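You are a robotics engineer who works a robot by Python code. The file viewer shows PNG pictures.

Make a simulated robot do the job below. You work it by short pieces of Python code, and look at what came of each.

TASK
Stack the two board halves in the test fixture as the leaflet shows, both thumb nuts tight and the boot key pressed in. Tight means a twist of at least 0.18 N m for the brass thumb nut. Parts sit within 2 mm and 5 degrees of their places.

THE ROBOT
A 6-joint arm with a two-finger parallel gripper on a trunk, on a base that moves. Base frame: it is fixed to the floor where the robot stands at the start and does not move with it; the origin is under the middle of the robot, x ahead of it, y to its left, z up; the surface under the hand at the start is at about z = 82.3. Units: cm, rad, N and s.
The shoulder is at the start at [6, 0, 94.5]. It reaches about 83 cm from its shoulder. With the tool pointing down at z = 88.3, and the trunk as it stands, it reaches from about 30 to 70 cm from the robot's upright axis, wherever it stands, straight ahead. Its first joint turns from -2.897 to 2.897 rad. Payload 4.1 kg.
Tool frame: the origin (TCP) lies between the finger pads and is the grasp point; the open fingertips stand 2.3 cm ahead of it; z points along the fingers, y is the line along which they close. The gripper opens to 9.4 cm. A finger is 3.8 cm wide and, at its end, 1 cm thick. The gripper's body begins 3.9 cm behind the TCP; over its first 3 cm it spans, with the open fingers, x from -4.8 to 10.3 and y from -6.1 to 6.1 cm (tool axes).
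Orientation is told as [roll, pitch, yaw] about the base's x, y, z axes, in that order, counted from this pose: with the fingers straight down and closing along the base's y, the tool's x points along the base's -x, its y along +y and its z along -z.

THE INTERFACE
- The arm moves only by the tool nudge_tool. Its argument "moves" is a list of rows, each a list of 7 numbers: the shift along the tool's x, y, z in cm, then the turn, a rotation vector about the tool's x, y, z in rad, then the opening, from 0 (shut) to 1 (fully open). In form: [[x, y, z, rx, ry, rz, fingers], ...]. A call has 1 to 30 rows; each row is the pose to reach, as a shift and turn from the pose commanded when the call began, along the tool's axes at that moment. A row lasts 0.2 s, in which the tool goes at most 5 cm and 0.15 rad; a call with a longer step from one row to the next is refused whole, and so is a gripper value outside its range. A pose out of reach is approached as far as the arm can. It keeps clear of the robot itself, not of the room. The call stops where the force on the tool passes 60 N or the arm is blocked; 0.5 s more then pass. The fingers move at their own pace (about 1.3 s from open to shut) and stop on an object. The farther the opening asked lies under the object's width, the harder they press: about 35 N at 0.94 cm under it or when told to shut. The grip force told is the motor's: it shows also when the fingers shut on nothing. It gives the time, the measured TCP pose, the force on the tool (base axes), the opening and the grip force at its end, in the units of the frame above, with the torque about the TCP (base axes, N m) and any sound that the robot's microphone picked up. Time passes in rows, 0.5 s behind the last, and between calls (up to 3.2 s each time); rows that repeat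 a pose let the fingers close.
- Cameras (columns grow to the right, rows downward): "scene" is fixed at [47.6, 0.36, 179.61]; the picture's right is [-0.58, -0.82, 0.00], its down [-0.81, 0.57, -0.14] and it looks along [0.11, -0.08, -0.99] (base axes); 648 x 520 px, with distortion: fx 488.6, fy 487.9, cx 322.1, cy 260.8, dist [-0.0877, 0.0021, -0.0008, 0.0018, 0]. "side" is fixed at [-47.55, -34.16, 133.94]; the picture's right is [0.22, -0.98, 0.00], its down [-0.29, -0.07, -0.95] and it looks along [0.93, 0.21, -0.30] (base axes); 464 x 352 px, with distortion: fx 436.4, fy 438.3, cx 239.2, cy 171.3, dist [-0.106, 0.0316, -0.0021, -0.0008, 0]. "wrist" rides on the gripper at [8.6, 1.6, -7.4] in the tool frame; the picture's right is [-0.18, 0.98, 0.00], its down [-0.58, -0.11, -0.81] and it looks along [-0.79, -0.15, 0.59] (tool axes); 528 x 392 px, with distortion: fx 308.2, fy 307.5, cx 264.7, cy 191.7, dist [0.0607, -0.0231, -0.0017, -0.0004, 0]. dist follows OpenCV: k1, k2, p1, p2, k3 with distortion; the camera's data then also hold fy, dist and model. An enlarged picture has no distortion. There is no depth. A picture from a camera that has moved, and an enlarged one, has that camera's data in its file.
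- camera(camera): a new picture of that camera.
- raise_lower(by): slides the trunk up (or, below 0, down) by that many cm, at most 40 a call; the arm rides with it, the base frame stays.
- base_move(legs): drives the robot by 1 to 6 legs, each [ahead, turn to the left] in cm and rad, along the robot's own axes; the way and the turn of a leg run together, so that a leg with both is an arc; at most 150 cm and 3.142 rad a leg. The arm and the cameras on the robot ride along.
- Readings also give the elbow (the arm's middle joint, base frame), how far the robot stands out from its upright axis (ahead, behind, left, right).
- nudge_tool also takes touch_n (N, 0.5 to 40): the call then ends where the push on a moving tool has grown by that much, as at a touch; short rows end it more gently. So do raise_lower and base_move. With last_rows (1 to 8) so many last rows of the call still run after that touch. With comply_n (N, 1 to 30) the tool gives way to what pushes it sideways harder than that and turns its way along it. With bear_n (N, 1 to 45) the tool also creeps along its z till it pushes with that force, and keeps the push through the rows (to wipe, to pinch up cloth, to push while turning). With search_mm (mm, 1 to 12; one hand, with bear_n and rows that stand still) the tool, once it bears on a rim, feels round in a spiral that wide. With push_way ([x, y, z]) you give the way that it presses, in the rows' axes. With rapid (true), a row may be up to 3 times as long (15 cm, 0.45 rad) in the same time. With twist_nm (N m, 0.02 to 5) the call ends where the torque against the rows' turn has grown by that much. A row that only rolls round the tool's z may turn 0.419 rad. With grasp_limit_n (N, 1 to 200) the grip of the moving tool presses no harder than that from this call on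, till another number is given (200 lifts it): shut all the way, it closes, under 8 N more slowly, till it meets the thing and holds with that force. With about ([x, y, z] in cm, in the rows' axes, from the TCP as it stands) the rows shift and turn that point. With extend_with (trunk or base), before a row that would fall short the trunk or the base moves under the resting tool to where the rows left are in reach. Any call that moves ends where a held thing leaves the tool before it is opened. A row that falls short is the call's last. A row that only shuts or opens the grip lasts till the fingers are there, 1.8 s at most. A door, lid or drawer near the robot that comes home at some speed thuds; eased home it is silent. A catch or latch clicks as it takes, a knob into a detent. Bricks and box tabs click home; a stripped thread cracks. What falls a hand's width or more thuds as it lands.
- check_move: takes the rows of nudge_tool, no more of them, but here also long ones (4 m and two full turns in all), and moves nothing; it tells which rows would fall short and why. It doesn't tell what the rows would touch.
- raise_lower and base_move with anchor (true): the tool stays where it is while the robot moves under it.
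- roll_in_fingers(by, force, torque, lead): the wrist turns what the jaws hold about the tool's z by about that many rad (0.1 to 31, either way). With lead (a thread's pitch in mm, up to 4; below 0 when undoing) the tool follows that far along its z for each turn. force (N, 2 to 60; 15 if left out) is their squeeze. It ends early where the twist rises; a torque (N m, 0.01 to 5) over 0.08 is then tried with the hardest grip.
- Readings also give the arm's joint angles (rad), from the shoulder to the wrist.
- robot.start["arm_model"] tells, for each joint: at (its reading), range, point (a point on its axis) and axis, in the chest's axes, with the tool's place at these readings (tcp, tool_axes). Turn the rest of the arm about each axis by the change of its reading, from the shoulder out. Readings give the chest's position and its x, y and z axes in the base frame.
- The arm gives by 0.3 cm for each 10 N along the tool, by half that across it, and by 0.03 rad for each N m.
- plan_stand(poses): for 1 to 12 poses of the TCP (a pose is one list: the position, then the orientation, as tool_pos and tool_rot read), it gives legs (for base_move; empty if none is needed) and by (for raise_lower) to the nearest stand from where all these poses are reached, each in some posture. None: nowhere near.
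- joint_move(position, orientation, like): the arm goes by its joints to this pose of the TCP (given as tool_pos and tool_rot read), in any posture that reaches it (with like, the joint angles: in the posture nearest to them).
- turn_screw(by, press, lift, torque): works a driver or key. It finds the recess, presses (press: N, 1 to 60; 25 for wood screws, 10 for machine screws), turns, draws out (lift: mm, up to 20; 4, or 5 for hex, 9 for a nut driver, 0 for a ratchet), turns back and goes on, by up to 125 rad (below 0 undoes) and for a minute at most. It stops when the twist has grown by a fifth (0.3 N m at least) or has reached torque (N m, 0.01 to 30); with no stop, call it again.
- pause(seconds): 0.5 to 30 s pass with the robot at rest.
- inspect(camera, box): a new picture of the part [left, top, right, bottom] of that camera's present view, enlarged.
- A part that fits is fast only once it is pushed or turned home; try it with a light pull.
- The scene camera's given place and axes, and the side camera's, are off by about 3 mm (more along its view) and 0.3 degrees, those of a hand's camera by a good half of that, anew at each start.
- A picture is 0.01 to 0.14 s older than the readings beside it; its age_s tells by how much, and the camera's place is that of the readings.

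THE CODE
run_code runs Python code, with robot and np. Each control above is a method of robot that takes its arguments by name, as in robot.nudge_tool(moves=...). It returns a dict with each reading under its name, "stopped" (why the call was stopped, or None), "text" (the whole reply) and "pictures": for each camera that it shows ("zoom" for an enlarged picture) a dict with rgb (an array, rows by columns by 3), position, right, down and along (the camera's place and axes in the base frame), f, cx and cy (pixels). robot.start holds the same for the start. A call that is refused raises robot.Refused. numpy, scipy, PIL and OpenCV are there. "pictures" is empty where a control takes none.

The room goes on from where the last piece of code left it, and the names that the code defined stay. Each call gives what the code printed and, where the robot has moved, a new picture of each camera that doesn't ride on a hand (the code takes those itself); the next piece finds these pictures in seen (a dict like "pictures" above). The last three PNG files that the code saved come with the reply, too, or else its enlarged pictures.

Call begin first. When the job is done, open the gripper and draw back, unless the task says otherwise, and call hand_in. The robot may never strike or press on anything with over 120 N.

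Request:
begin()

```text
The code runs in /workdir/runs/start0.
time: 0.0
tool_pos: [38.94, -16.88, 101.97]
tool_rot: [-0.002, 0.002, -0.002]
wrist_force: [-0.8, 0.4, -0.9]
ft_torque: [-0.04, 0.0, 0.0]
grip_width: 9.39
gripper_force: 0.1
joint angles: [0.475, 0.0, 0.0, 1.857, 0.0, 1.285, -0.475]
elbow: [9.15, -1.66, 125.7]
trunk travel left (down, up): [-37.5, 21.5]
robot x, y, heading: [-0.12, -0.25, -0.0]
stands out: [43.9, 26.4, 28.2, 26.8]
chest position: [-0.08, 0.03, 94.43]
chest axes: [[1.0, 0.0, 0.0], [0.0, 1.0, 0.0], [0.0, 0.0, 1.0]]
at 0 s; pictures: scene, side
```

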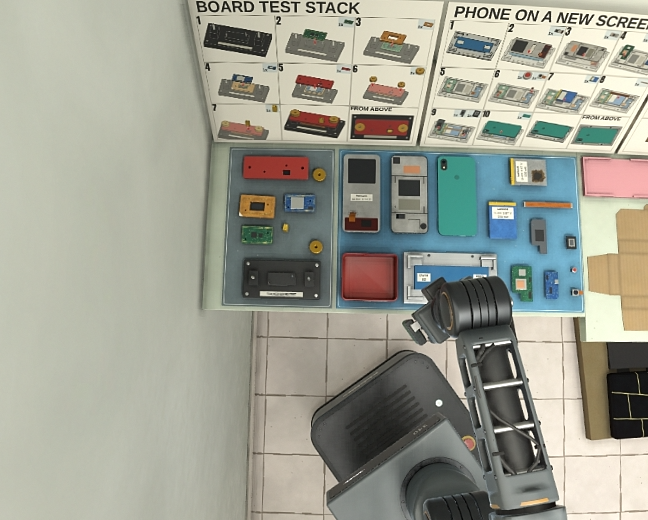

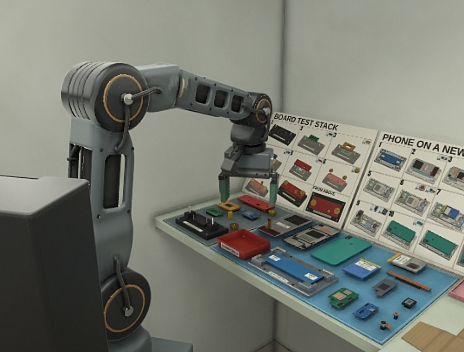

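```python
from PIL import Image
print(robot.start.keys())
print(robot.start['arm_model'])
def save(p,name):
    Image.fromarray(p['rgb']).save(name)
r=robot.inspect(camera='scene',box=[185,0,435,150]); save(r['pictures']['zoom'],'a.png'); print(r['text'])
r=robot.inspect(camera='scene',box=[210,140,350,315]); save(r['pictures']['zoom'],'b.png'); print({k:v for k,v in r['pictures']['zoom'].items() if k!='rgb'})
r=robot.camera(camera='wrist'); save(r['pictures']['wrist'],'c.png'); print({k:v for k,v in r['pictures']['wrist'].items() if k!='rgb'})
```

```text
dict_keys(['stopped', 'text', 'time', 'tool_pos', 'tool_rot', 'wrist_force', 'ft_torque', 'grip_width', 'gripper_force', 'joint angles', 'elbow', 'trunk travel left (down, up)', 'robot x, y, heading', 'stands out', 'chest position', 'chest axes', 'pictures', 'arm_model'])
{'at': [0.47421, -0.00035, 0.0, 1.85738, 0.0, 1.28456, -0.47421], 'range': [[-2.86234, 2.86234], [-1.46608, 2.05949], [0.0, 0.0], [0.03491, 2.56563], [-2.86234, 2.86234], [-2.00713, 2.00713], [-3.00197, 3.00197]], 'point': [[6.0, 0.0, -16.08], [6.0, 0.0, 0.01], [6.0, 0.0, 9.37], [9.22, -1.65, 31.22], [19.33, -6.84, 31.66], [38.87, -16.88, 25.19], [38.87, -16.88, 18.19]], 'axis': [[0.0, 0.0, -1.0], [0.4566, 0.8897, 0.0], [0.0, 0.0, 0.0], [0.4566, 0.8897, 0.0], [0.8534, -0.438, -0.2824], [0.4566, 0.8897, 0.0], [0.0, 0.0, -1.0]], 'slides': [False, False, False, False, False, False, False], 'tcp': [38.87, -16.88, 7.49], 'tool_axes': [[-1.0, 0.0, 0.0], [0.0, 1.0, 0.0], [0.0, 0.0, -1.0]]}
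2.51 times; it has an f, cx and cy of its own
{'position': array([ 47.6 ,   0.36, 179.61]), 'right': array([-0.5756, -0.8177,  0.    ]), 'down': array([-0.8098,  0.57  , -0.139 ]), 'along': array([ 0.1137, -0.08  , -0.9903]), 'f': 1435.5, 'cx': 449.3, 'cy': 358.9, 'age_s': 0.107}
{'position': array([ 30.13, -15.2 , 109.49]), 'right': array([1.845e-01, 9.828e-01, 1.000e-04]), 'down': array([ 0.5815, -0.1092,  0.8062]), 'along': array([ 0.7924, -0.1486, -0.5916]), 'f': 308.2, 'cx': 264.7, 'cy': 191.7, 'fy': 307.5, 'dist': array([ 0.0607, -0.0231, -0.0017, -0.0004,  0.    ]), 'model': 'radial', 'age_s': 0.039}
at 0 s; pictures: a.png, b.png, c.png
```

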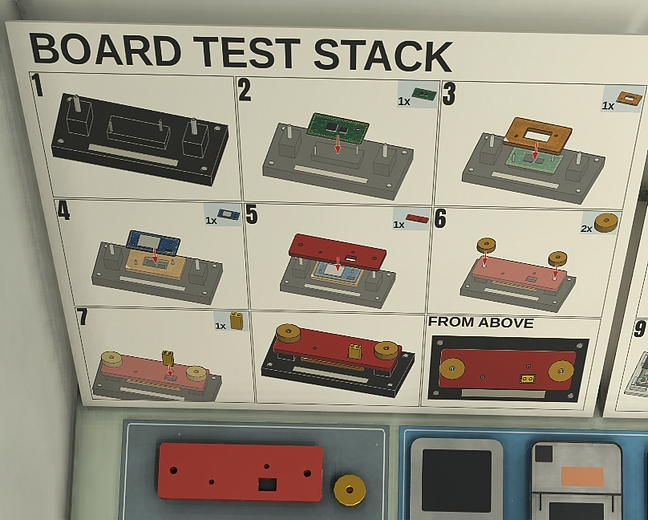

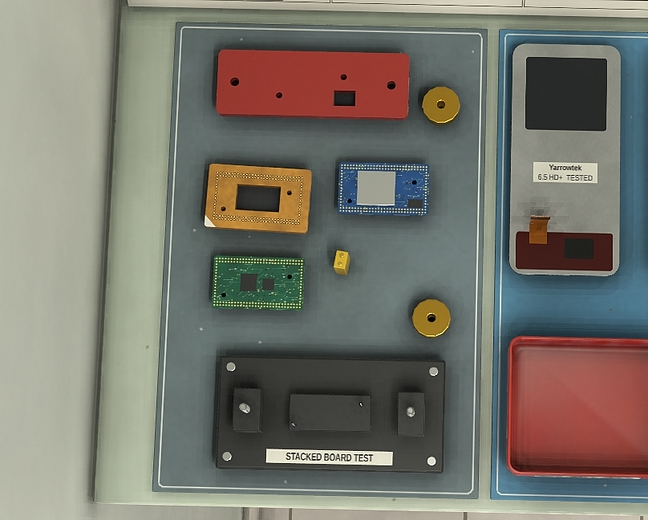

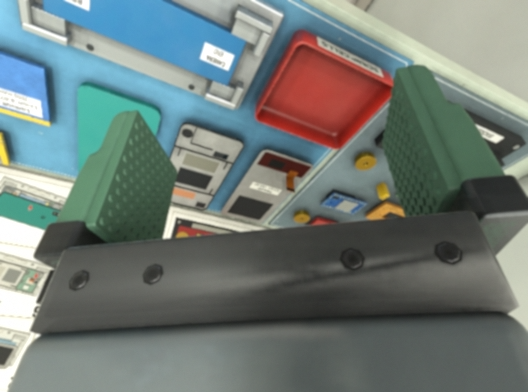

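```python
def zoom(cam,box,name):
    r=robot.inspect(camera=cam,box=box); p=r['pictures']['zoom']; save(p,name); return p
zoom('scene',[195,10,305,100],'a.png')
zoom('scene',[325,10,435,100],'b.png')
zoom('scene',[325,60,435,150],'c.png')
```

```text
at 0 s; pictures: a.png, b.png, c.png
```

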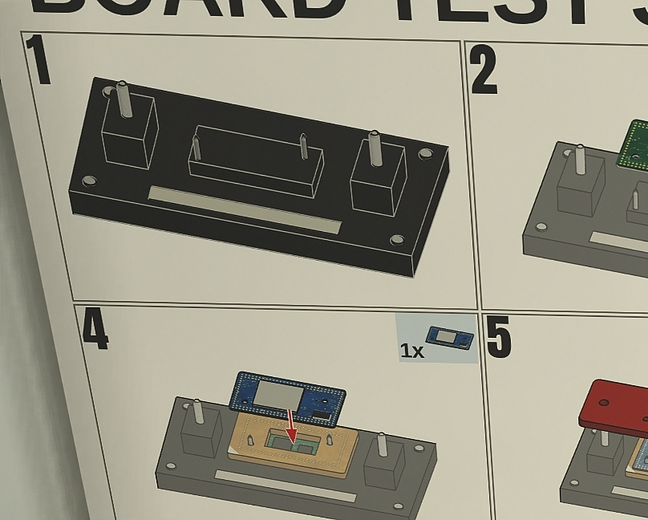

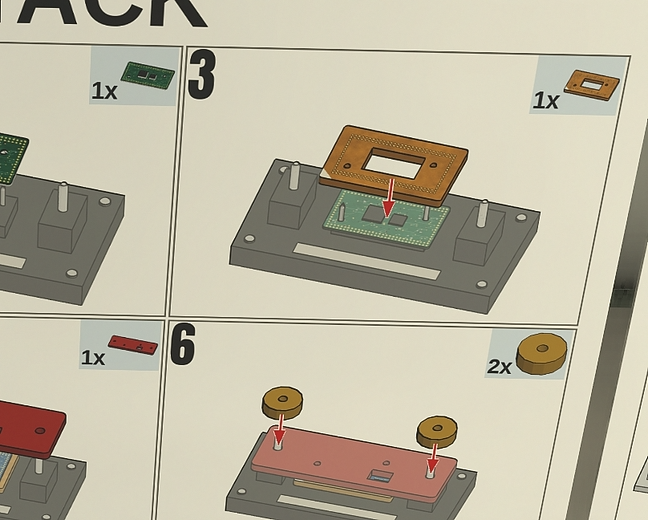

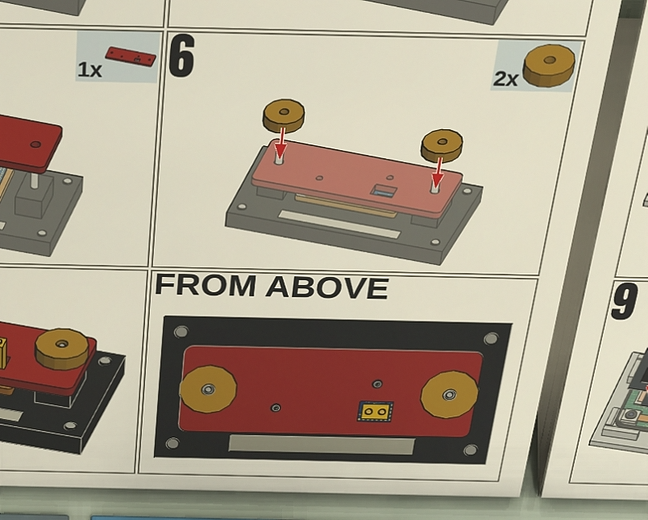

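```python
zoom('scene',[200,60,310,150],'a.png')
zoom('scene',[265,10,375,100],'b.png')
zoom('scene',[265,60,375,150],'c.png')
```

```text
at 0 s; pictures: a.png, b.png, c.png
```

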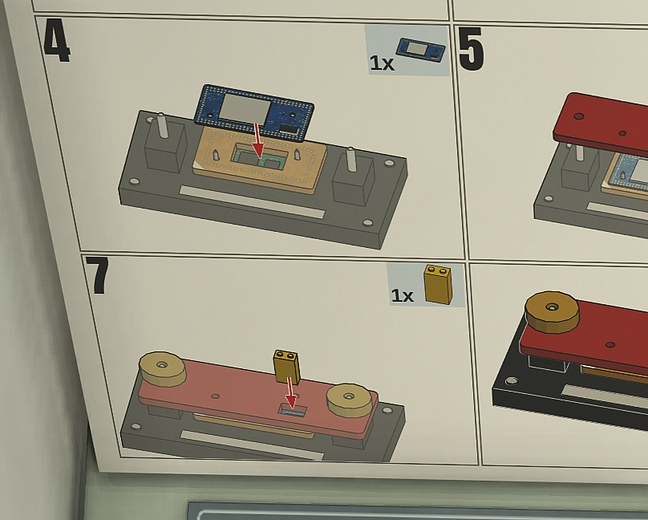

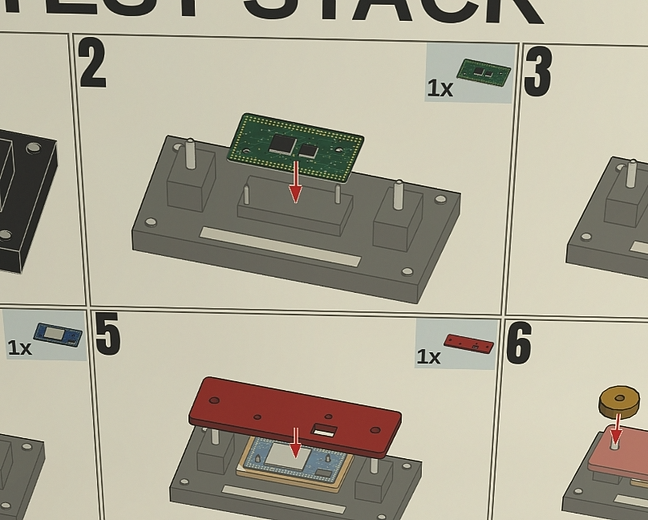

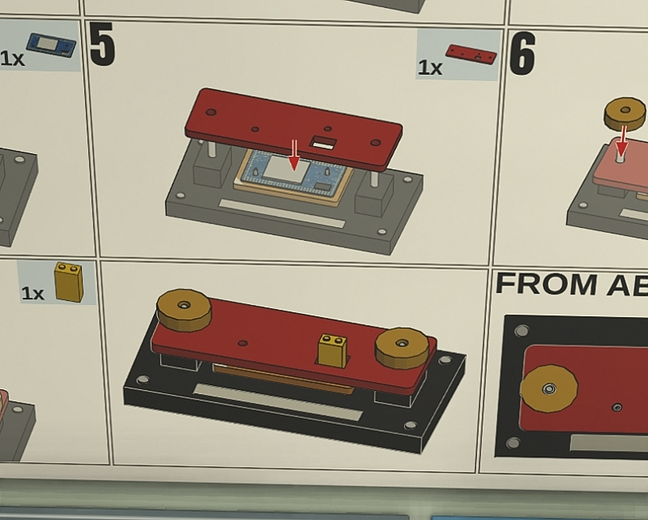

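```python
pz1=zoom('scene',[230,150,335,235],'a.png')
pz2=zoom('scene',[230,220,335,305],'b.png')
pz3=zoom('side',[160,170,280,260],'c.png')
```

```text
at 0 s; pictures: a.png, b.png, c.png
```

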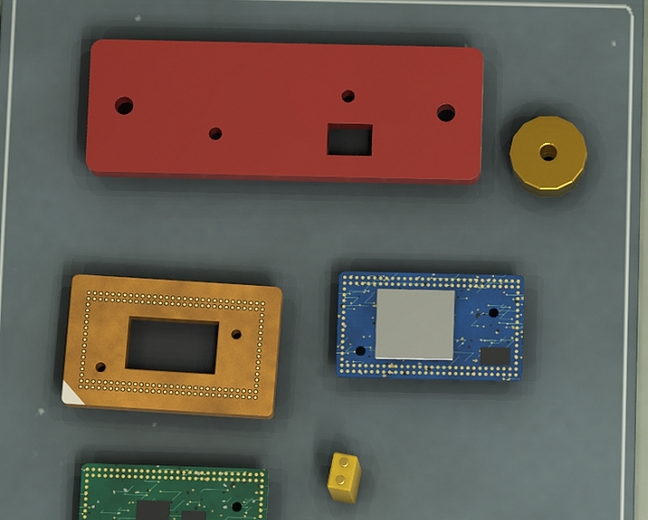

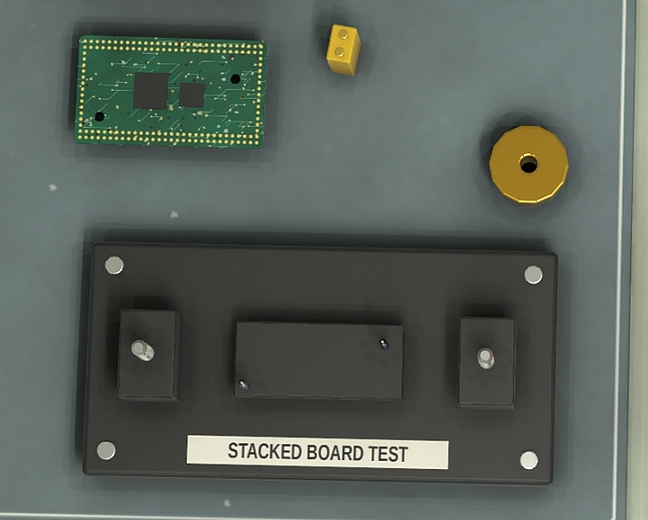

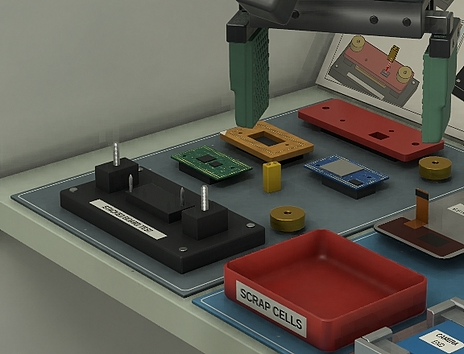

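```python
import cv2
from scipy.spatial.transform import Rotation as Rot
np.set_printoptions(precision=3,suppress=True,linewidth=150)
def camR(p):
    M=np.array([p['right'],p['down'],p['along']],float)
    U,S,Vt=np.linalg.svd(M); return U@Vt
def Kof(p):
    return np.array([[p['f'],0,p['cx']],[0,p.get('fy',p['f']),p['cy']],[0,0,1.]])
def ray(p,px):
    d=p.get('dist',None)
    if d is None:
        n=np.array([(px[0]-p['cx'])/p['f'],(px[1]-p['cy'])/p.get('fy',p['f'])])
    else:
        n=cv2.undistortPoints(np.array([[px]],float),Kof(p),np.array(d,float))[0,0]
    v=camR(p).T@np.array([n[0],n[1],1.]); return np.array(p['position'],float),v/np.linalg.norm(v)
def onz(p,px,z):
    o,v=ray(p,px); return o+v*(z-o[2])/v[2]
def proj(p,X):
    X=np.atleast_2d(np.array(X,float)); c=(camR(p)@(X-np.array(p['position'])).T).T
    d=p.get('dist',np.zeros(5))
    o,_=cv2.projectPoints(c,np.zeros(3),np.zeros(3),Kof(p),np.array(d,float)); return o[:,0,:].squeeze()
def tri(obs):
    A=np.zeros((3,3));b=np.zeros(3)
    for p,px in obs:
        o,v=ray(p,px);M=np.eye(3)-np.outer(v,v);A+=M;b+=M@o
    X=np.linalg.solve(A,b)
    return X,[np.round(proj(p,X)-np.array(px),1) for p,px in obs]
for n,a,b,c in [('studL',pz2,(138,347),(116,144)),('studR',pz2,(485,356),(204,186)),('pinL',pz2,(241,383),(131,174)),('pinR',pz2,(383,343),(182,187)),
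  ('nut1',pz2,(528,163),(287,212)),('nut2',pz1,(548,152),(435,162)),('key',pz2,(341,43),(272,164)),('screwFR',pz2,(529,460),(184,249)),('screwBR',pz2,(533,274),(249,224)),('screwFL',pz2,(105,450),(73,190)),
  ('redwin',pz1,(350,139),(379,135)),('orangewin',pz1,(173,344),(266,139)),('greenchip',pz2,(151,90),(206,157))]:
    print(n,*tri([(a,b),(pz3,c)]))
print({k:v for k,v in seen.get('side',robot.start['pictures']['side']).items() if k!='rgb'})
```

```text
studL [63.426  5.638 86.979] [array([-0.,  0.]), array([ 0., -0.])]
studR [56.912 -3.103 87.132] [array([ 0.1, -0.1]), array([-0.1,  0. ])]
pinL [60.803  3.648 85.811] [array([ 0.5, -0.7]), array([-0.4,  0. ])]
pinR [59.25  -0.746 85.848] [array([ 0.2, -0.3]), array([-0.2,  0. ])]
nut1 [61.666 -7.996 83.554] [array([-0.7,  0.9]), array([ 0.5, -0.1])]
nut2 [ 73.523 -17.117  83.544] [array([-1. ,  1.3]), array([ 0.7, -0.2])]
key [68.333 -5.215 84.374] [array([-0.5,  0.6]), array([ 0.3, -0. ])]
screwFR [53.682 -2.495 83.708] [array([ 0.8, -1. ]), array([-0.6,  0.1])]
screwBR [58.528 -5.98  83.798] [array([-1.1,  1.5]), array([ 0.8, -0.1])]
screwFL [61.83   8.589 83.631] [array([-0.3,  0.4]), array([ 0.2, -0. ])]
redwin [ 77.67  -11.893  83.758] [array([-1. ,  1.3]), array([ 0.7, -0.1])]
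orangewin [75.286 -3.042 83.555] [array([-1.4,  1.9]), array([ 1. , -0.1])]
greenchip [70.84   0.771 83.409] [array([-0.9,  1.2]), array([ 0.6, -0.1])]
{'position': array([-47.55, -34.16, 133.94]), 'right': array([ 0.221, -0.975,  0.   ]), 'down': array([-0.289, -0.066, -0.955]), 'along': array([ 0.931,  0.211, -0.296]), 'f': 436.4, 'cx': 239.2, 'cy': 171.3, 'fy': 438.3, 'dist': array([-0.106,  0.032, -0.002, -0.001,  0.   ]), 'model': 'radial', 'age_s': 0.075}
at 0 s; pictures: none, as the robot has not moved
```

```python
sc=robot.start['pictures']['scene']
U=np.array([-0.5756,-0.8177,0]);V=np.array([0.8177,-0.5756,0])
for n,px,z in [('edgeL',(203,309),82),('edgeR',(583,316),82),('backL',(213,145),82),('wallfloor',(252,400),0),('baseFL',(311,430),25),('baseFR',(408,351),25),('leaf bottom',(300,144),82.3),('red',(275,167),83.7),('blue',(299,203),83.5)]:
    X=onz(sc,px,z);print(n,X,X@U,X@V)
poses=[[79.5,-9.8,85,0,0,0.957],[79.5,-9.8,95,0,0,0.957],[60,1.4,86,0,0,0.957],[73.5,-17,85,0,0,0.957]]
print(robot.plan_stand(poses=poses))
```

```text
edgeL [64.558 17.627 82.   ] -51.57308091027724 42.64344451231382
edgeR [ 18.932 -44.375  82.   ] 25.388009558117346 41.0233005461844
backL [92.24  -2.906 82.   ] -50.7175926825004 77.0975366052272
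wallfloor [41.282 35.747  0.   ] -52.99161691070724 13.180161764046263
baseFL [24.22  21.042 25.   ] -31.14726782046057 7.692878609544143
baseFR [ 26.517 -17.666  25.   ] -0.8177452293185378 31.851084655947076
leaf bottom [ 81.639 -17.932  82.3  ] -32.32893211306006 77.07794699555272
red [ 80.027 -10.67   83.7  ] -37.3387921633166 71.57981411592061
blue [ 70.992 -10.386  83.5  ] -32.370094079414706 64.02815166239593
{'stopped': None, 'text': 'legs: [[22.5, 0.0]]\nby: 10.0', 'legs': [[22.5, 0.0]], 'by': 10.0, 'pictures': {}}
at 0 s; pictures: scene, side
```

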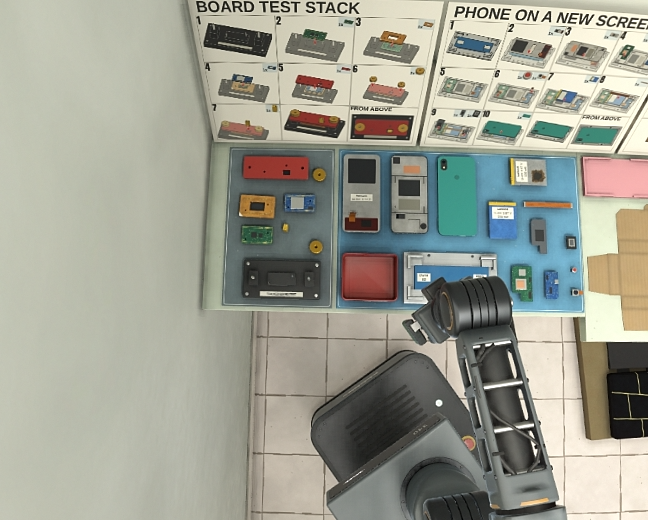

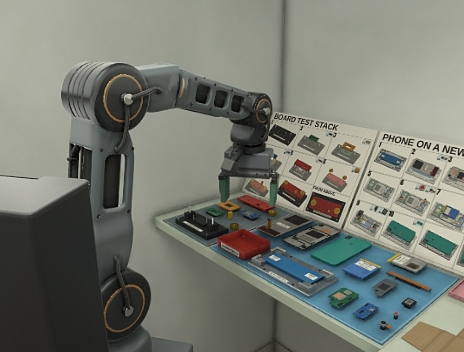

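```python
pz4=zoom('side',[170,190,248,250],'a.png')
pz5=zoom('side',[200,180,278,240],'b.png')
r=robot.base_move(legs=[[16,0]]);print(r['text'])
```

```text
time: 1.5
tool_pos: [54.88, -16.73, 102.0]
tool_rot: [-0.002, 0.002, 0.0]
wrist_force: [-0.5, 0.0, 0.5]
ft_torque: [0.0, -0.03, -0.02]
grip_width: 9.39
gripper_force: 0.1
joint angles: [0.475, 0.0, 0.0, 1.857, 0.0, 1.285, -0.475]
elbow: [25.37, -1.46, 125.7]
trunk travel left (down, up): [-37.5, 21.5]
robot x, y, heading: [16.56, -0.16, 0.003]
stands out: [43.8, 26.0, 28.2, 26.8]
chest position: [15.89, -0.04, 94.51]
chest axes: [[1.0, 0.0017, 0.0006], [-0.0017, 1.0, 0.0], [-0.0006, 0.0, 1.0]]
at 1 s; pictures: scene, side, a.png, b.png
```

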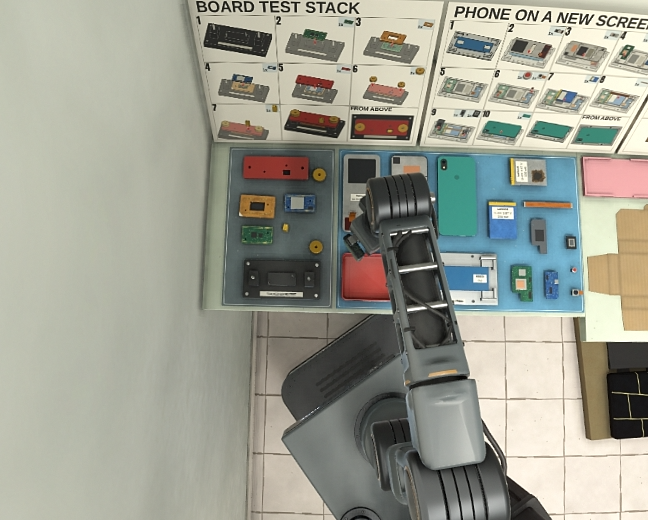

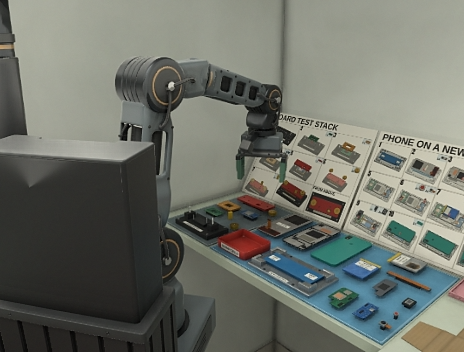

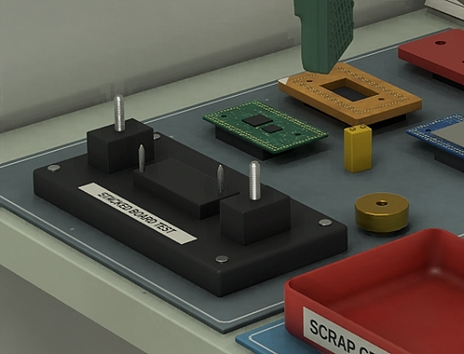

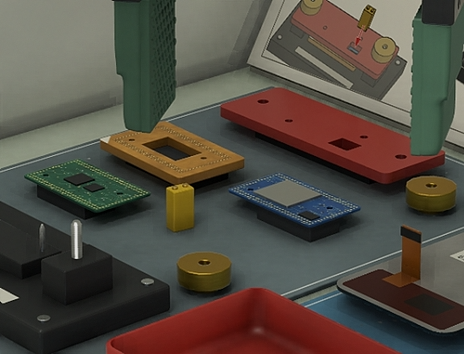

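```python
R0=np.diag([-1.,1,-1])
def Rof(rpy): return Rot.from_euler('xyz',rpy).as_matrix()@R0
S={'r':r,'g':1.0}
LOG=[]
def upd(r):
    if 'tool_pos' in r: S['r']=r; LOG.append({k:v for k,v in r.items() if k not in('pictures','text')})
    return r
def pose():
    r=S['r']; return np.array(r['tool_pos'],float),Rof(r['tool_rot'])
def brief(r):
    print('t',r['time'],'pos',r['tool_pos'],'rot',r['tool_rot'],'F',r['wrist_force'],'T',r['ft_torque'],'w',r['grip_width'],'gf',r['gripper_force'],'stop',r['stopped'],[ (k,v) for k,v in r.items() if 'sound' in k or 'mean' in k])
def rows_to(P,Rt,g,step=2.5,astep=0.12,hold=1):
    p,R=pose(); d=R.T@(np.array(P,float)-p); w=Rot.from_matrix(R.T@Rt).as_rotvec()
    n=int(max(1,np.ceil(np.linalg.norm(d)/step),np.ceil(np.linalg.norm(w)/astep)))
    n=min(n,30-hold)
    rows=[list(d*(i+1)/n)+list(w*(i+1)/n)+[g] for i in range(n)]
    rows+= [rows[-1]]*hold
    return [[float(x) for x in row] for row in rows]
def goto(P,yaw=None,g=None,rpy=None,step=2.5,astep=0.12,hold=1,quiet=False,**kw):
    if g is None: g=S['g']
    S['g']=g
    if rpy is None: rpy=[0,0,S['r']['tool_rot'][2] if yaw is None else yaw]
    r=upd(robot.nudge_tool(moves=rows_to(P,Rof(rpy),g,step,astep,hold),**kw))
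    if not quiet or r['stopped']: brief(r)
    return r
def shift(dw,g=None,n=None,hold=1,dyaw=0,quiet=False,**kw):
    # relative move in base axes from the commanded pose
    if g is None: g=S['g']
    S['g']=g
    p,R=pose(); d=R.T@np.array(dw,float); w=R.T@np.array([0,0,dyaw])
    if n is None: n=int(max(1,np.ceil(np.linalg.norm(d)/2.0),np.ceil(abs(dyaw)/0.12)))
    rows=[[float(x) for x in list(d*(i+1)/n)+list(w*(i+1)/n)+[g]] for i in range(n)]
    rows+=[rows[-1]]*hold
    r=upd(robot.nudge_tool(moves=rows,**kw))
    if not quiet or r['stopped']: brief(r)
    return r
def wshot(name=None,box=None):
    if box is None: p=robot.camera(camera='wrist')['pictures']['wrist']
    else: p=robot.inspect(camera='wrist',box=[int(b) for b in box])['pictures']['zoom']
    p['tp']=np.array(S['r']['tool_pos']);p['tr']=np.array(S['r']['tool_rot'])
    if name: save(p,name)
    return p
YF=0.93
def uv(yaw): return np.array([-np.cos(yaw),-np.sin(yaw),0]),np.array([np.sin(yaw),-np.cos(yaw),0])
U,V=uv(YF); Z=np.array([0,0,1.])
FC=np.array([60.17,1.27,0])
r=goto(FC+Z*99,yaw=YF)
r=goto(FC+Z*93+U*2,yaw=YF);print(r['text'])
w1=wshot('a.png')
```

```text
t 3.6 pos [60.06, 1.38, 98.93] rot [-0.002, -0.003, 0.934] F [-0.1, 0.1, 0.7] T [0.0, 0.03, -0.01] w 9.39 gf 0.1 stop None []
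t 5.0 pos [59.13, -0.58, 92.96] rot [0.0, -0.005, 0.932] F [-0.1, 1.4, -0.4] T [0.02, -0.04, 0.03] w 9.39 gf 0.0 stop None []
time: 5.0
tool_pos: [59.13, -0.58, 92.96]
tool_rot: [0.0, -0.005, 0.932]
wrist_force: [-0.1, 1.4, -0.4]
ft_torque: [0.02, -0.04, 0.03]
grip_width: 9.39
gripper_force: 0.0
joint angles: [0.019, 0.089, 0.0, 2.032, 0.002, 1.018, -0.949]
elbow: [28.51, 0.25, 125.13]
joints allow a turn about the tool's z of: [3.84, -1.92]
trunk travel left (down, up): [-37.5, 21.5]
robot x, y, heading: [16.54, -0.16, 0.003]
stands out: [49.1, 25.9, 28.2, 26.8]
chest position: [15.91, -0.04, 94.51]
chest axes: [[1.0, 0.0016, 0.0], [-0.0016, 1.0, -0.0001], [0.0, 0.0001, 1.0]]
at 5 s; pictures: scene, side, a.png
```

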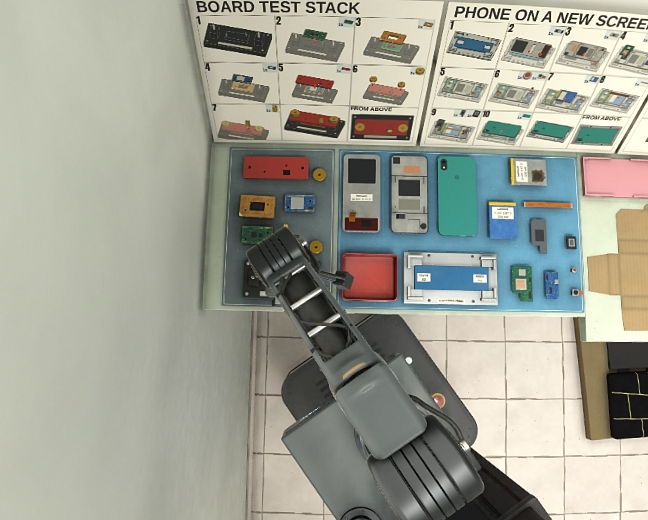

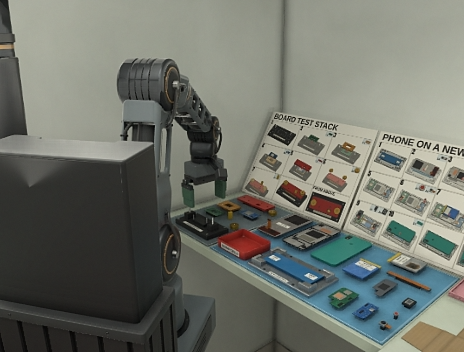

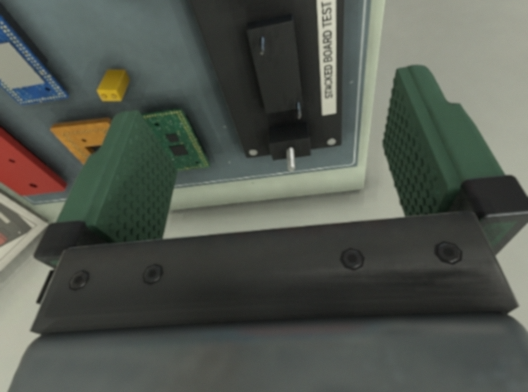

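```python
print({k:v for k,v in S['r'].items() if k not in('pictures','text')})
am=robot.start['arm_model']
def fk(q):
    p=np.array(am['tcp'],float);R=np.array(am['tool_axes'],float).T
    for i in range(6,-1,-1):
        a=np.array(am['axis'][i],float)
        if np.linalg.norm(a)<0.5: continue
        a/=np.linalg.norm(a)
        M=Rot.from_rotvec(a*(q[i]-am['at'][i])).as_matrix();c=np.array(am['point'][i])
        p=c+M@(p-c);R=M@R
    return p,R
for l in LOG:
    p,R=fk(l['joint angles']);A=np.array(l['chest axes']).T
    print(np.array(l['chest position'])+A@p-l['tool_pos'], p-l['tool_pos'],Rot.from_matrix(R@R0).as_euler('xyz')-l['tool_rot'])
print({k:v for k,v in w1.items() if k!='rgb'})
w1z=wshot('a.png',[200,0,400,190])
r=goto(FC+Z*91+U*6,yaw=YF)
w2=wshot('b.png')
w2z=wshot('c.png',[200,0,420,220])
```

```text
{'stopped': None, 'time': 5.0, 'tool_pos': [59.13, -0.58, 92.96], 'tool_rot': [0.0, -0.005, 0.932], 'wrist_force': [-0.1, 1.4, -0.4], 'ft_torque': [0.02, -0.04, 0.03], 'grip_width': 9.39, 'gripper_force': 0.0, 'joint angles': [0.019, 0.089, 0.0, 2.032, 0.002, 1.018, -0.949], 'elbow': [28.51, 0.25, 125.13], "joints allow a turn about the tool's z of": [3.84, -1.92], 'trunk travel left (down, up)': [-37.5, 21.5], 'robot x, y, heading': [16.54, -0.16, 0.003], 'stands out': [49.1, 25.9, 28.2, 26.8], 'chest position': [15.91, -0.04, 94.51], 'chest axes': [[1.0, 0.0016, 0.0], [-0.0016, 1.0, -0.0001], [0.0, 0.0001, 1.0]]}
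[-0.02  -0.055  0.038] [-15.938  -0.096 -94.468] [ 0.    -0.001 -0.003]
[-0.186 -0.073  0.105] [-16.097  -0.101 -94.405] [-0.001  0.002 -0.003]
{'position': array([ 52.52,  -6.52, 100.36]), 'right': array([-0.679,  0.734, -0.001]), 'down': array([0.432, 0.401, 0.808]), 'along': array([ 0.593,  0.548, -0.589]), 'f': 308.2, 'cx': 264.7, 'cy': 191.7, 'fy': 307.5, 'dist': array([ 0.061, -0.023, -0.002, -0.   ,  0.   ]), 'model': 'radial', 'age_s': 0.039, 'tp': array([59.13, -0.58, 92.96]), 'tr': array([ 0.   , -0.005,  0.932])}
t 5.8 pos [56.47, -3.32, 91.3] rot [-0.002, 0.003, 0.924] F [0.0, 0.5, 0.0] T [-0.01, -0.02, 0.01] w 9.39 gf 0.1 stop None []
at 6 s; pictures: scene, side, a.png, b.png, c.png
```

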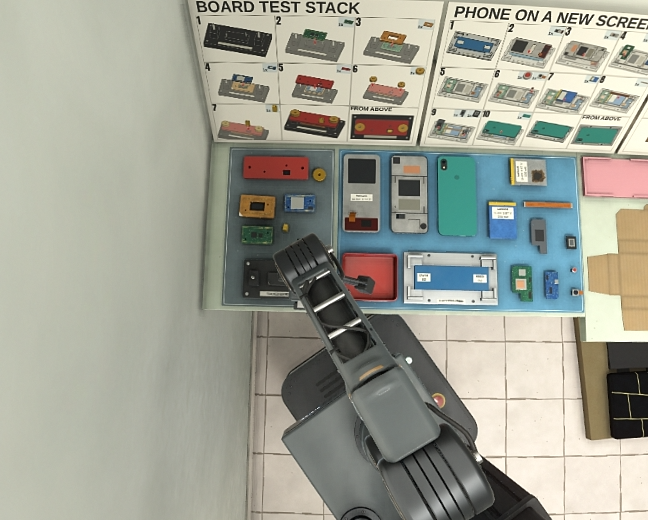

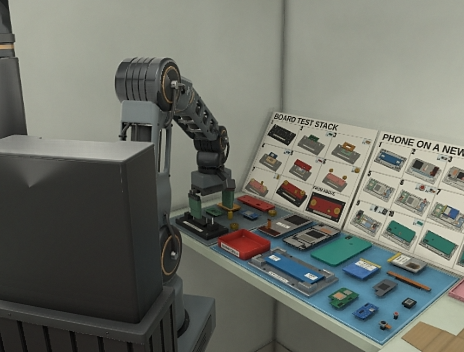

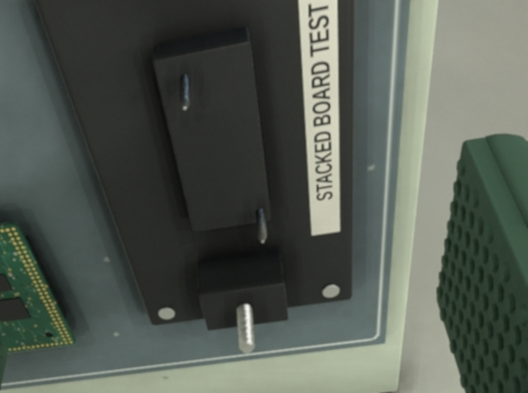

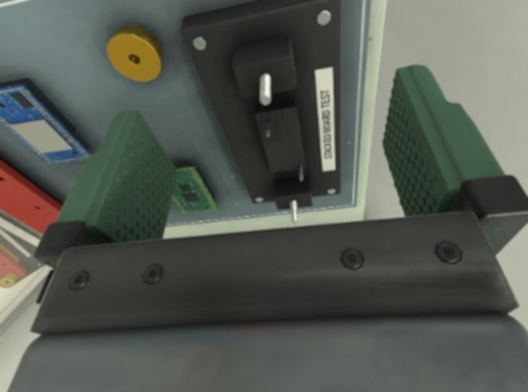

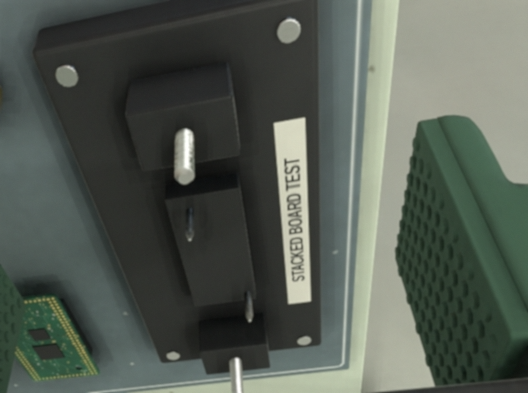

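```python
import datetime; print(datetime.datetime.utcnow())
PTS={'studL':[63.426,5.638,87.05],'studR':[56.912,-3.103,87.1],'pinL':[60.803,3.648,85.85],'pinR':[59.25,-0.746,85.85],
 'sFR':[53.682,-2.495,83.7],'sBR':[58.528,-5.98,83.7],'sFL':[61.83,8.589,83.7]}
PTS['sBL']=list(np.array(PTS['sFL'])+np.array(PTS['sBR'])-np.array(PTS['sFR']))
VIEWS=[]
def zoom_at(px,half=44):
    cx=float(np.clip(px[0],half,528-half));hh=half*392/528;cy=float(np.clip(px[1],hh,392-hh))
    return wshot(None,[round(cx-half),round(cy-hh),round(cx+half),round(cy+hh)])
def view(names,pts=None):
    pts=pts or PTS
    w=wshot();v={'r':{k:x for k,x in S['r'].items() if k not in('pictures','text')},'full':w,'z':{}}
    for n in names:
        px=proj(w,pts[n])
        c=camR(w)@(np.array(pts[n])-w['position'])
        if c[2]>0 and 5<px[0]<523 and 5<px[1]<240:
            v['z'][n]=zoom_at(px)
    VIEWS.append(v);return v
from PIL import ImageDraw
def sheet(vs,names,name,pts=None,sz=130):
    pts=pts or PTS
    im=Image.new('RGB',(sz*len(names),sz*len(vs)))
    for i,v in enumerate(vs):
        for j,n in enumerate(names):
            if n in v['z']:
                p=v['z'][n];px=proj(p,pts[n])
                t=Image.fromarray(p['rgb']).crop((int(px[0])-sz//2,int(px[1])-sz//2,int(px[0])+sz//2,int(px[1])+sz//2))
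                im.paste(t,(j*sz,i*sz))
    im.save(name)
names=list(PTS)
view(names)
for yaw,off,z in [(YF,4,94),(0.2,3,92),(-0.64,2.5,92),(-1.4,3,92),(-2.21,4,92),]:
    u,_=uv(yaw)
    goto(FC+Z*z+u*off,yaw=yaw,hold=3);view(names)
sheet(VIEWS,names,'a.png')
Image.fromarray(np.vstack([np.hstack([v['full']['rgb'] for v in VIEWS[:3]]),np.hstack([v['full']['rgb'] for v in VIEWS[3:6]])])).save('b.png')
for l in LOG:
    p,R=fk(l['joint angles']);A=np.array(l['chest axes']).T
    print(np.array(l['chest position'])+A@p-l['tool_pos'], p-l['tool_pos'],Rot.from_matrix(R@R0).as_euler('xyz')-l['tool_rot'],l['chest position'])
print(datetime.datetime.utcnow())
```

```text
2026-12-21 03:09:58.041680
t 6.9 pos [57.92, -1.93, 93.78] rot [0.005, 0.006, 0.932] F [0.4, 0.6, -0.1] T [-0.01, 0.04, 0.0] w 9.39 gf 0.1 stop None [('mean force', [0.19, 0.38, 0.02])]
t 9.0 pos [57.34, 0.54, 92.13] rot [0.003, -0.003, 0.197] F [-0.8, -0.5, 0.1] T [-0.01, 0.0, 0.0] w 9.39 gf 0.0 stop None [('mean force', [-0.03, 0.32, 0.55])]
t 11.1 pos [57.91, 2.74, 92.01] rot [0.0, -0.003, -0.642] F [0.3, 0.1, 0.2] T [0.03, 0.0, -0.01] w 9.39 gf 0.1 stop None [('mean force', [-0.02, -0.22, -0.29])]
t 13.2 pos [59.89, 4.18, 91.92] rot [-0.002, 0.001, -1.397] F [0.3, 0.9, 0.5] T [-0.02, 0.01, 0.0] w 9.39 gf 0.1 stop None [('mean force', [0.11, 0.48, 0.01])]
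t 15.3 pos [62.44, 4.41, 92.15] rot [-0.001, -0.001, -2.208] F [-0.4, 0.7, 0.1] T [0.01, -0.01, 0.03] w 9.39 gf 0.0 stop None [('mean force', [0.16, 0.1, 0.27])]
[-0.02  -0.055  0.038] [-15.938  -0.096 -94.468] [ 0.    -0.001 -0.003] [15.92, -0.03, 94.51]
[-0.186 -0.073  0.105] [-16.097  -0.101 -94.405] [-0.001  0.002 -0.003] [15.91, -0.04, 94.51]
[-0.051 -0.057 -0.109] [-15.977  -0.082 -94.619] [ 0.     0.001 -0.001] [15.92, -0.04, 94.51]
[-0.011 -0.176  0.105] [-15.935  -0.203 -94.405] [ 0.002 -0.001 -0.001] [15.92, -0.04, 94.51]
[-0.184 -0.07   0.003] [-16.104  -0.096 -94.507] [-0.001  0.003 -0.003] [15.92, -0.04, 94.51]
[-0.015  0.011  0.037] [-15.921  -0.016 -94.473] [-0.001  0.001  0.002] [15.91, -0.04, 94.51]
[-0.208 -0.063  0.095] [-16.122  -0.093 -94.414] [ 0.001 -0.001 -0.001] [15.92, -0.04, 94.51]
[-0.103  0.052 -0.031] [-16.006   0.018 -94.54 ] [ 0.    -0.002 -0.002] [15.91, -0.04, 94.51]
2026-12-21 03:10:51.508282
at 15 s; pictures: scene, side, a.png, b.png
```

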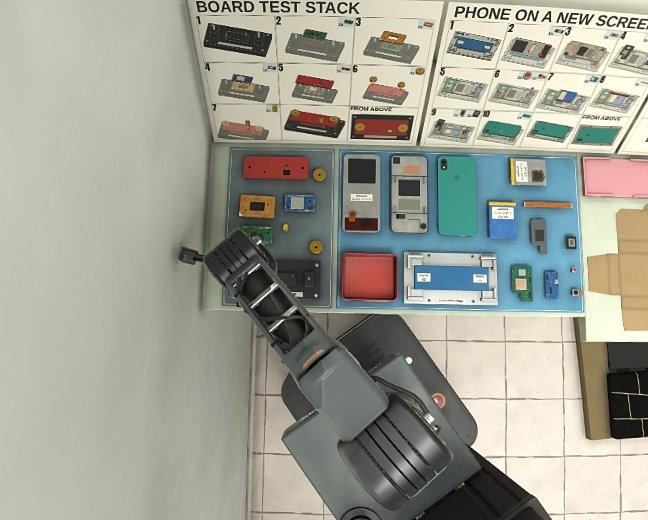

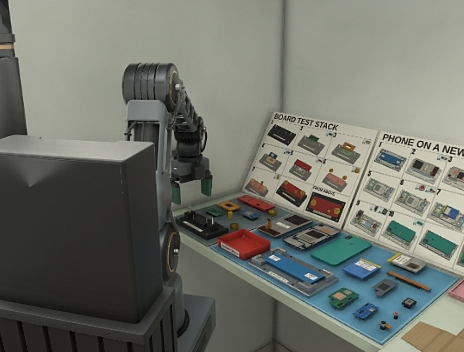

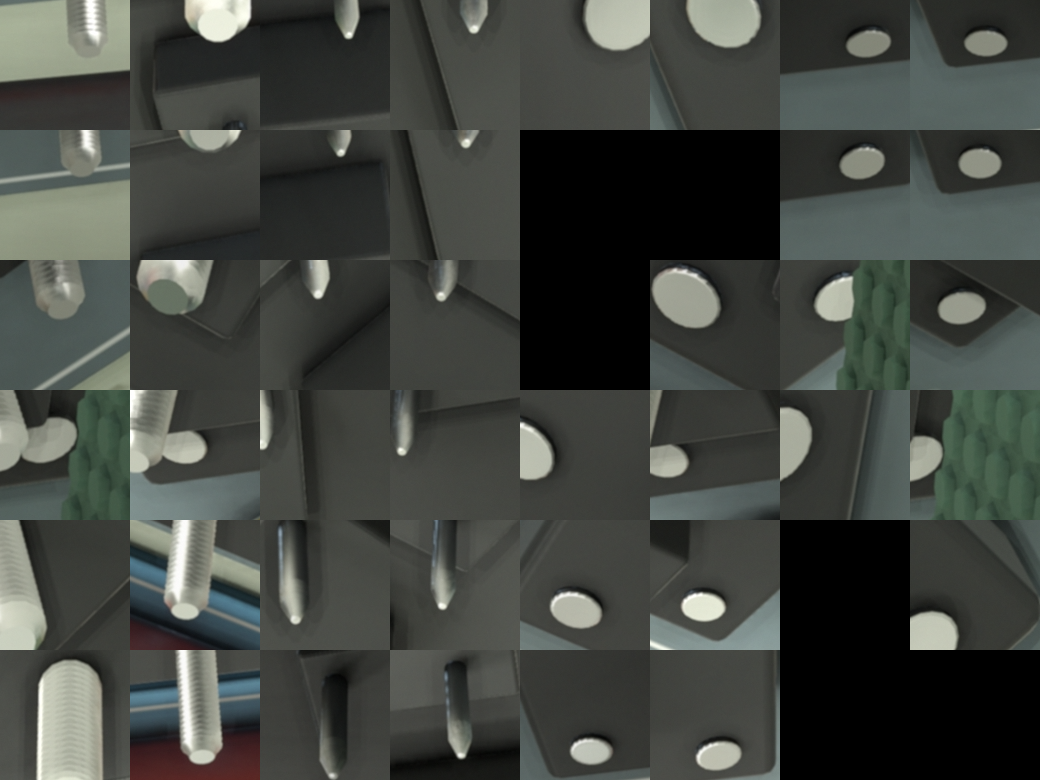

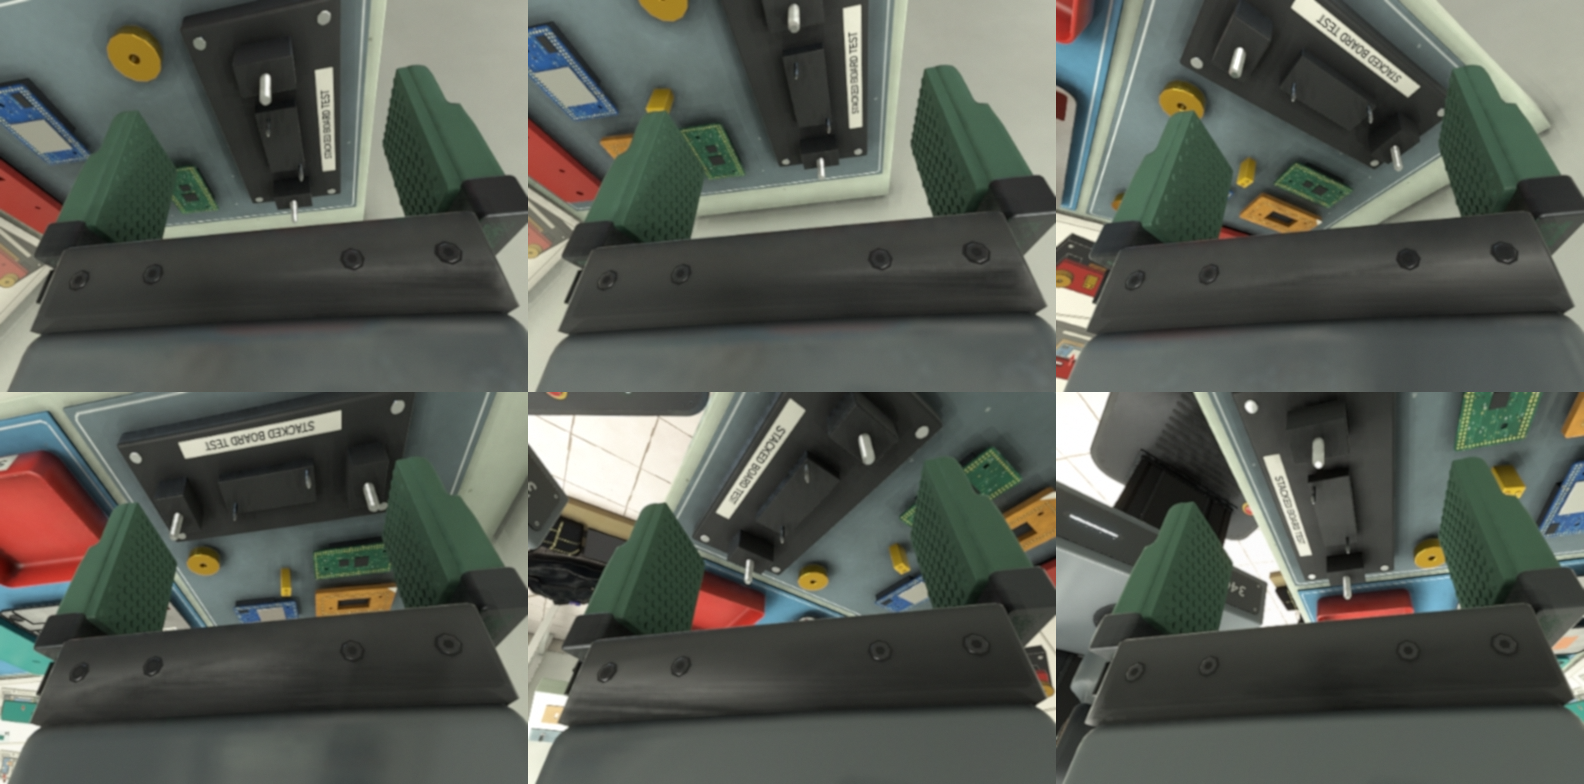

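```python
goto(FC+Z*93+U*1,yaw=-1.5,hold=1)
goto(FC+Z*92+U*5+V*1,yaw=1.5,hold=3);view(names)
from scipy.optimize import least_squares
CH=np.array([15.915,-0.04,94.51]);CA=Rot.from_euler('z',0.0016).as_matrix()
def fkw(q):
    p,R=fk(q);return CH+CA@p,CA@R
CAMP=np.array([8.6,1.6,-7.4])
# nominal mount from the pictures' own data
Ms=[];Ps=[]
for v in VIEWS:
    Rt=Rof(v['r']['tool_rot']);Ms.append(Rt.T@camR(v['full']).T);Ps.append(Rt.T@(v['full']['position']-np.array(v['r']['tool_pos'])))
M0=Rot.from_matrix(Ms).mean().as_matrix();P0=np.mean(Ps,0);print(M0.T,P0,np.std(Ps,0))
raw={0:dict(studL=(88,49),studR=(215,25),pinL=(348,35),pinR=(473,29),sFR=(619,17),sBR=(724,15),sFL=(868,43),sBL=(986,42)),
1:dict(studL=(81,168),studR=(209,138),pinL=(341,152),pinR=(465,143),sFL=(862,162),sBL=(980,163)),
2:dict(studL=(62,309),studR=(168,296),pinL=(318,294),pinR=(441,296),sBR=(686,298),sBL=(961,308)),
3:dict(studL=(2,458),studR=(136,462),pinR=(402,451),sFR=(522,451)),
4:dict(studL=(15,638),studR=(185,610),pinL=(296,620),pinR=(442,606),sFR=(576,609),sBR=(703,606)),
5:dict(studR=(202,757),pinL=(333,775),pinR=(461,754),sFR=(591,751),sBR=(719,755))}
def npx(p,px):
    if p.get('dist',None) is None: return np.array([(px[0]-p['cx'])/p['f'],(px[1]-p['cy'])/p.get('fy',p['f'])])
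    return cv2.undistortPoints(np.array([[px]],float),Kof(p),np.array(p['dist'],float))[0,0]
OBS={}
for i,d in raw.items():
    for n,(x,y) in d.items():
        p=VIEWS[i]['z'][n];c=proj(p,PTS[n]);j=names.index(n)
        OBS[(i,n)]=npx(p,(int(c[0])-65+x-j*130,int(c[1])-65+y-i*130))
def camof(tp,tR,m):
    return tp+tR@(P0+m[:3]), tR@M0@Rot.from_rotvec(m[3:6]).as_matrix()
def BA(OBS,pts0,sig=0.0008,verbose=True):
    vi=sorted({i for i,n in OBS});pn=sorted({n for i,n in OBS})
    fks={i:fkw(VIEWS[i]['r']['joint angles']) for i in vi}
    def unpack(x):
        m=x[:6];d=x[6:6+6*len(vi)].reshape(-1,6);P=x[6+6*len(vi):].reshape(-1,3)
        return m,{i:d[k] for k,i in enumerate(vi)},{n:P[k] for k,n in enumerate(pn)}
    def res(x):
        m,d,P=unpack(x);out=[m[:3]/0.17,m[3:]/0.003];cams={}
        for i in vi:
            tp=fks[i][0]+d[i][:3];tR=Rot.from_rotvec(d[i][3:]).as_matrix()@fks[i][1]
            cams[i]=camof(tp,tR,m);out+=[d[i][:3]/0.04,d[i][3:]/0.0015]
        for (i,n),o in OBS.items():
            c=cams[i][1].T@(P[n]-cams[i][0]);out.append((c[:2]/c[2]-o)/sig)
        return np.concatenate(out)
    x0=np.concatenate([np.zeros(6+6*len(vi))]+[np.array(pts0[n],float) for n in pn])
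    s=least_squares(res,x0,loss='soft_l1',f_scale=2);m,d,P=unpack(s.x)
    rr=res(s.x)[6+6*len(vi):].reshape(-1,2)*sig*1850
    if verbose:
        print('mount',m,'rms zoom px',np.sqrt((rr**2).mean()))
        for i in vi: print(i,d[i][:3],d[i][3:]*1000)
        print('bad',[(k,e.round(1)) for k,e in zip(OBS,rr) if np.abs(e).max()>3])
    cams={i:camof(fks[i][0]+d[i][:3],Rot.from_rotvec(d[i][3:]).as_matrix()@fks[i][1],m) for i in vi}
    return m,d,P,cams
MNT,dv,P3,CAMS=BA(OBS,PTS)
for n in P3: print(n,P3[n],P3[n]-PTS[n])
print(np.linalg.norm(P3['studL']-P3['studR']),np.linalg.norm(P3['pinL']-P3['pinR']))
print({k:x for k,x in VIEWS[0]['z']['pinL'].items() if k!='rgb'},VIEWS[0]['z']['pinL']['rgb'].shape)
```

```text
t 16.9 pos [59.44, 0.62, 92.88] rot [0.005, 0.003, -1.497] F [0.2, 0.3, -0.1] T [-0.04, -0.02, 0.02] w 9.39 gf 0.1 stop None []
t 22.6 pos [57.98, -3.24, 92.1] rot [-0.001, 0.003, 1.499] F [-0.5, 0.3, 0.4] T [0.0, -0.01, 0.01] w 9.39 gf 0.0 stop None [('mean force', [-0.15, 0.25, 0.0])]
[[-0.185  0.983  0.   ]
 [-0.581 -0.109 -0.806]
 [-0.792 -0.149  0.592]] [ 8.743  1.576 -7.471] [0.062 0.072 0.038]
mount [ 0.031 -0.04   0.004  0.001 -0.001 -0.001] rms zoom px 0.7028476721510355
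0 [-0.    0.01  0.08] [ 0.148  0.151 -1.647]
1 [-0.028 -0.025  0.006] [ 0.377 -0.109 -0.451]
2 [0.061 0.025 0.011] [-0.189 -0.106  1.469]
3 [-0.034 -0.027 -0.035] [-0.632  0.123  0.524]
4 [ 0.005  0.013 -0.024] [ 0.679 -0.061  0.047]
5 [ 0.004  0.002 -0.018] [ 0.199 -0.232  0.053]
bad []
pinL [60.296  3.29  85.794] [-0.507 -0.358 -0.056]
pinR [58.825 -1.102 85.786] [-0.425 -0.356 -0.064]
sBL [66.116  4.617 83.737] [-0.56  -0.487  0.037]
sBR [58.068 -6.386 83.741] [-0.46  -0.406  0.041]
sFL [61.223  8.126 83.783] [-0.607 -0.463  0.083]
sFR [53.217 -2.816 83.761] [-0.465 -0.321  0.061]
studL [62.885  5.285 87.135] [-0.541 -0.353  0.085]
studR [56.479 -3.467 87.178] [-0.433 -0.364  0.078]
10.845601943008957 4.631328015620243
{'position': array([49.95, -9.2 , 98.72]), 'right': array([-0.672,  0.74 , -0.002]), 'down': array([0.439, 0.401, 0.804]), 'along': array([ 0.596,  0.539, -0.595]), 'f': 1855.7, 'cx': 64.1, 'cy': 233.6, 'age_s': 0.043, 'tp': array([56.47, -3.32, 91.3 ]), 'tr': array([-0.002,  0.003,  0.924])} (393, 528, 3)
at 23 s; pictures: scene, side, 090_zoom.png, 091_zoom.png, 092_zoom.png
```

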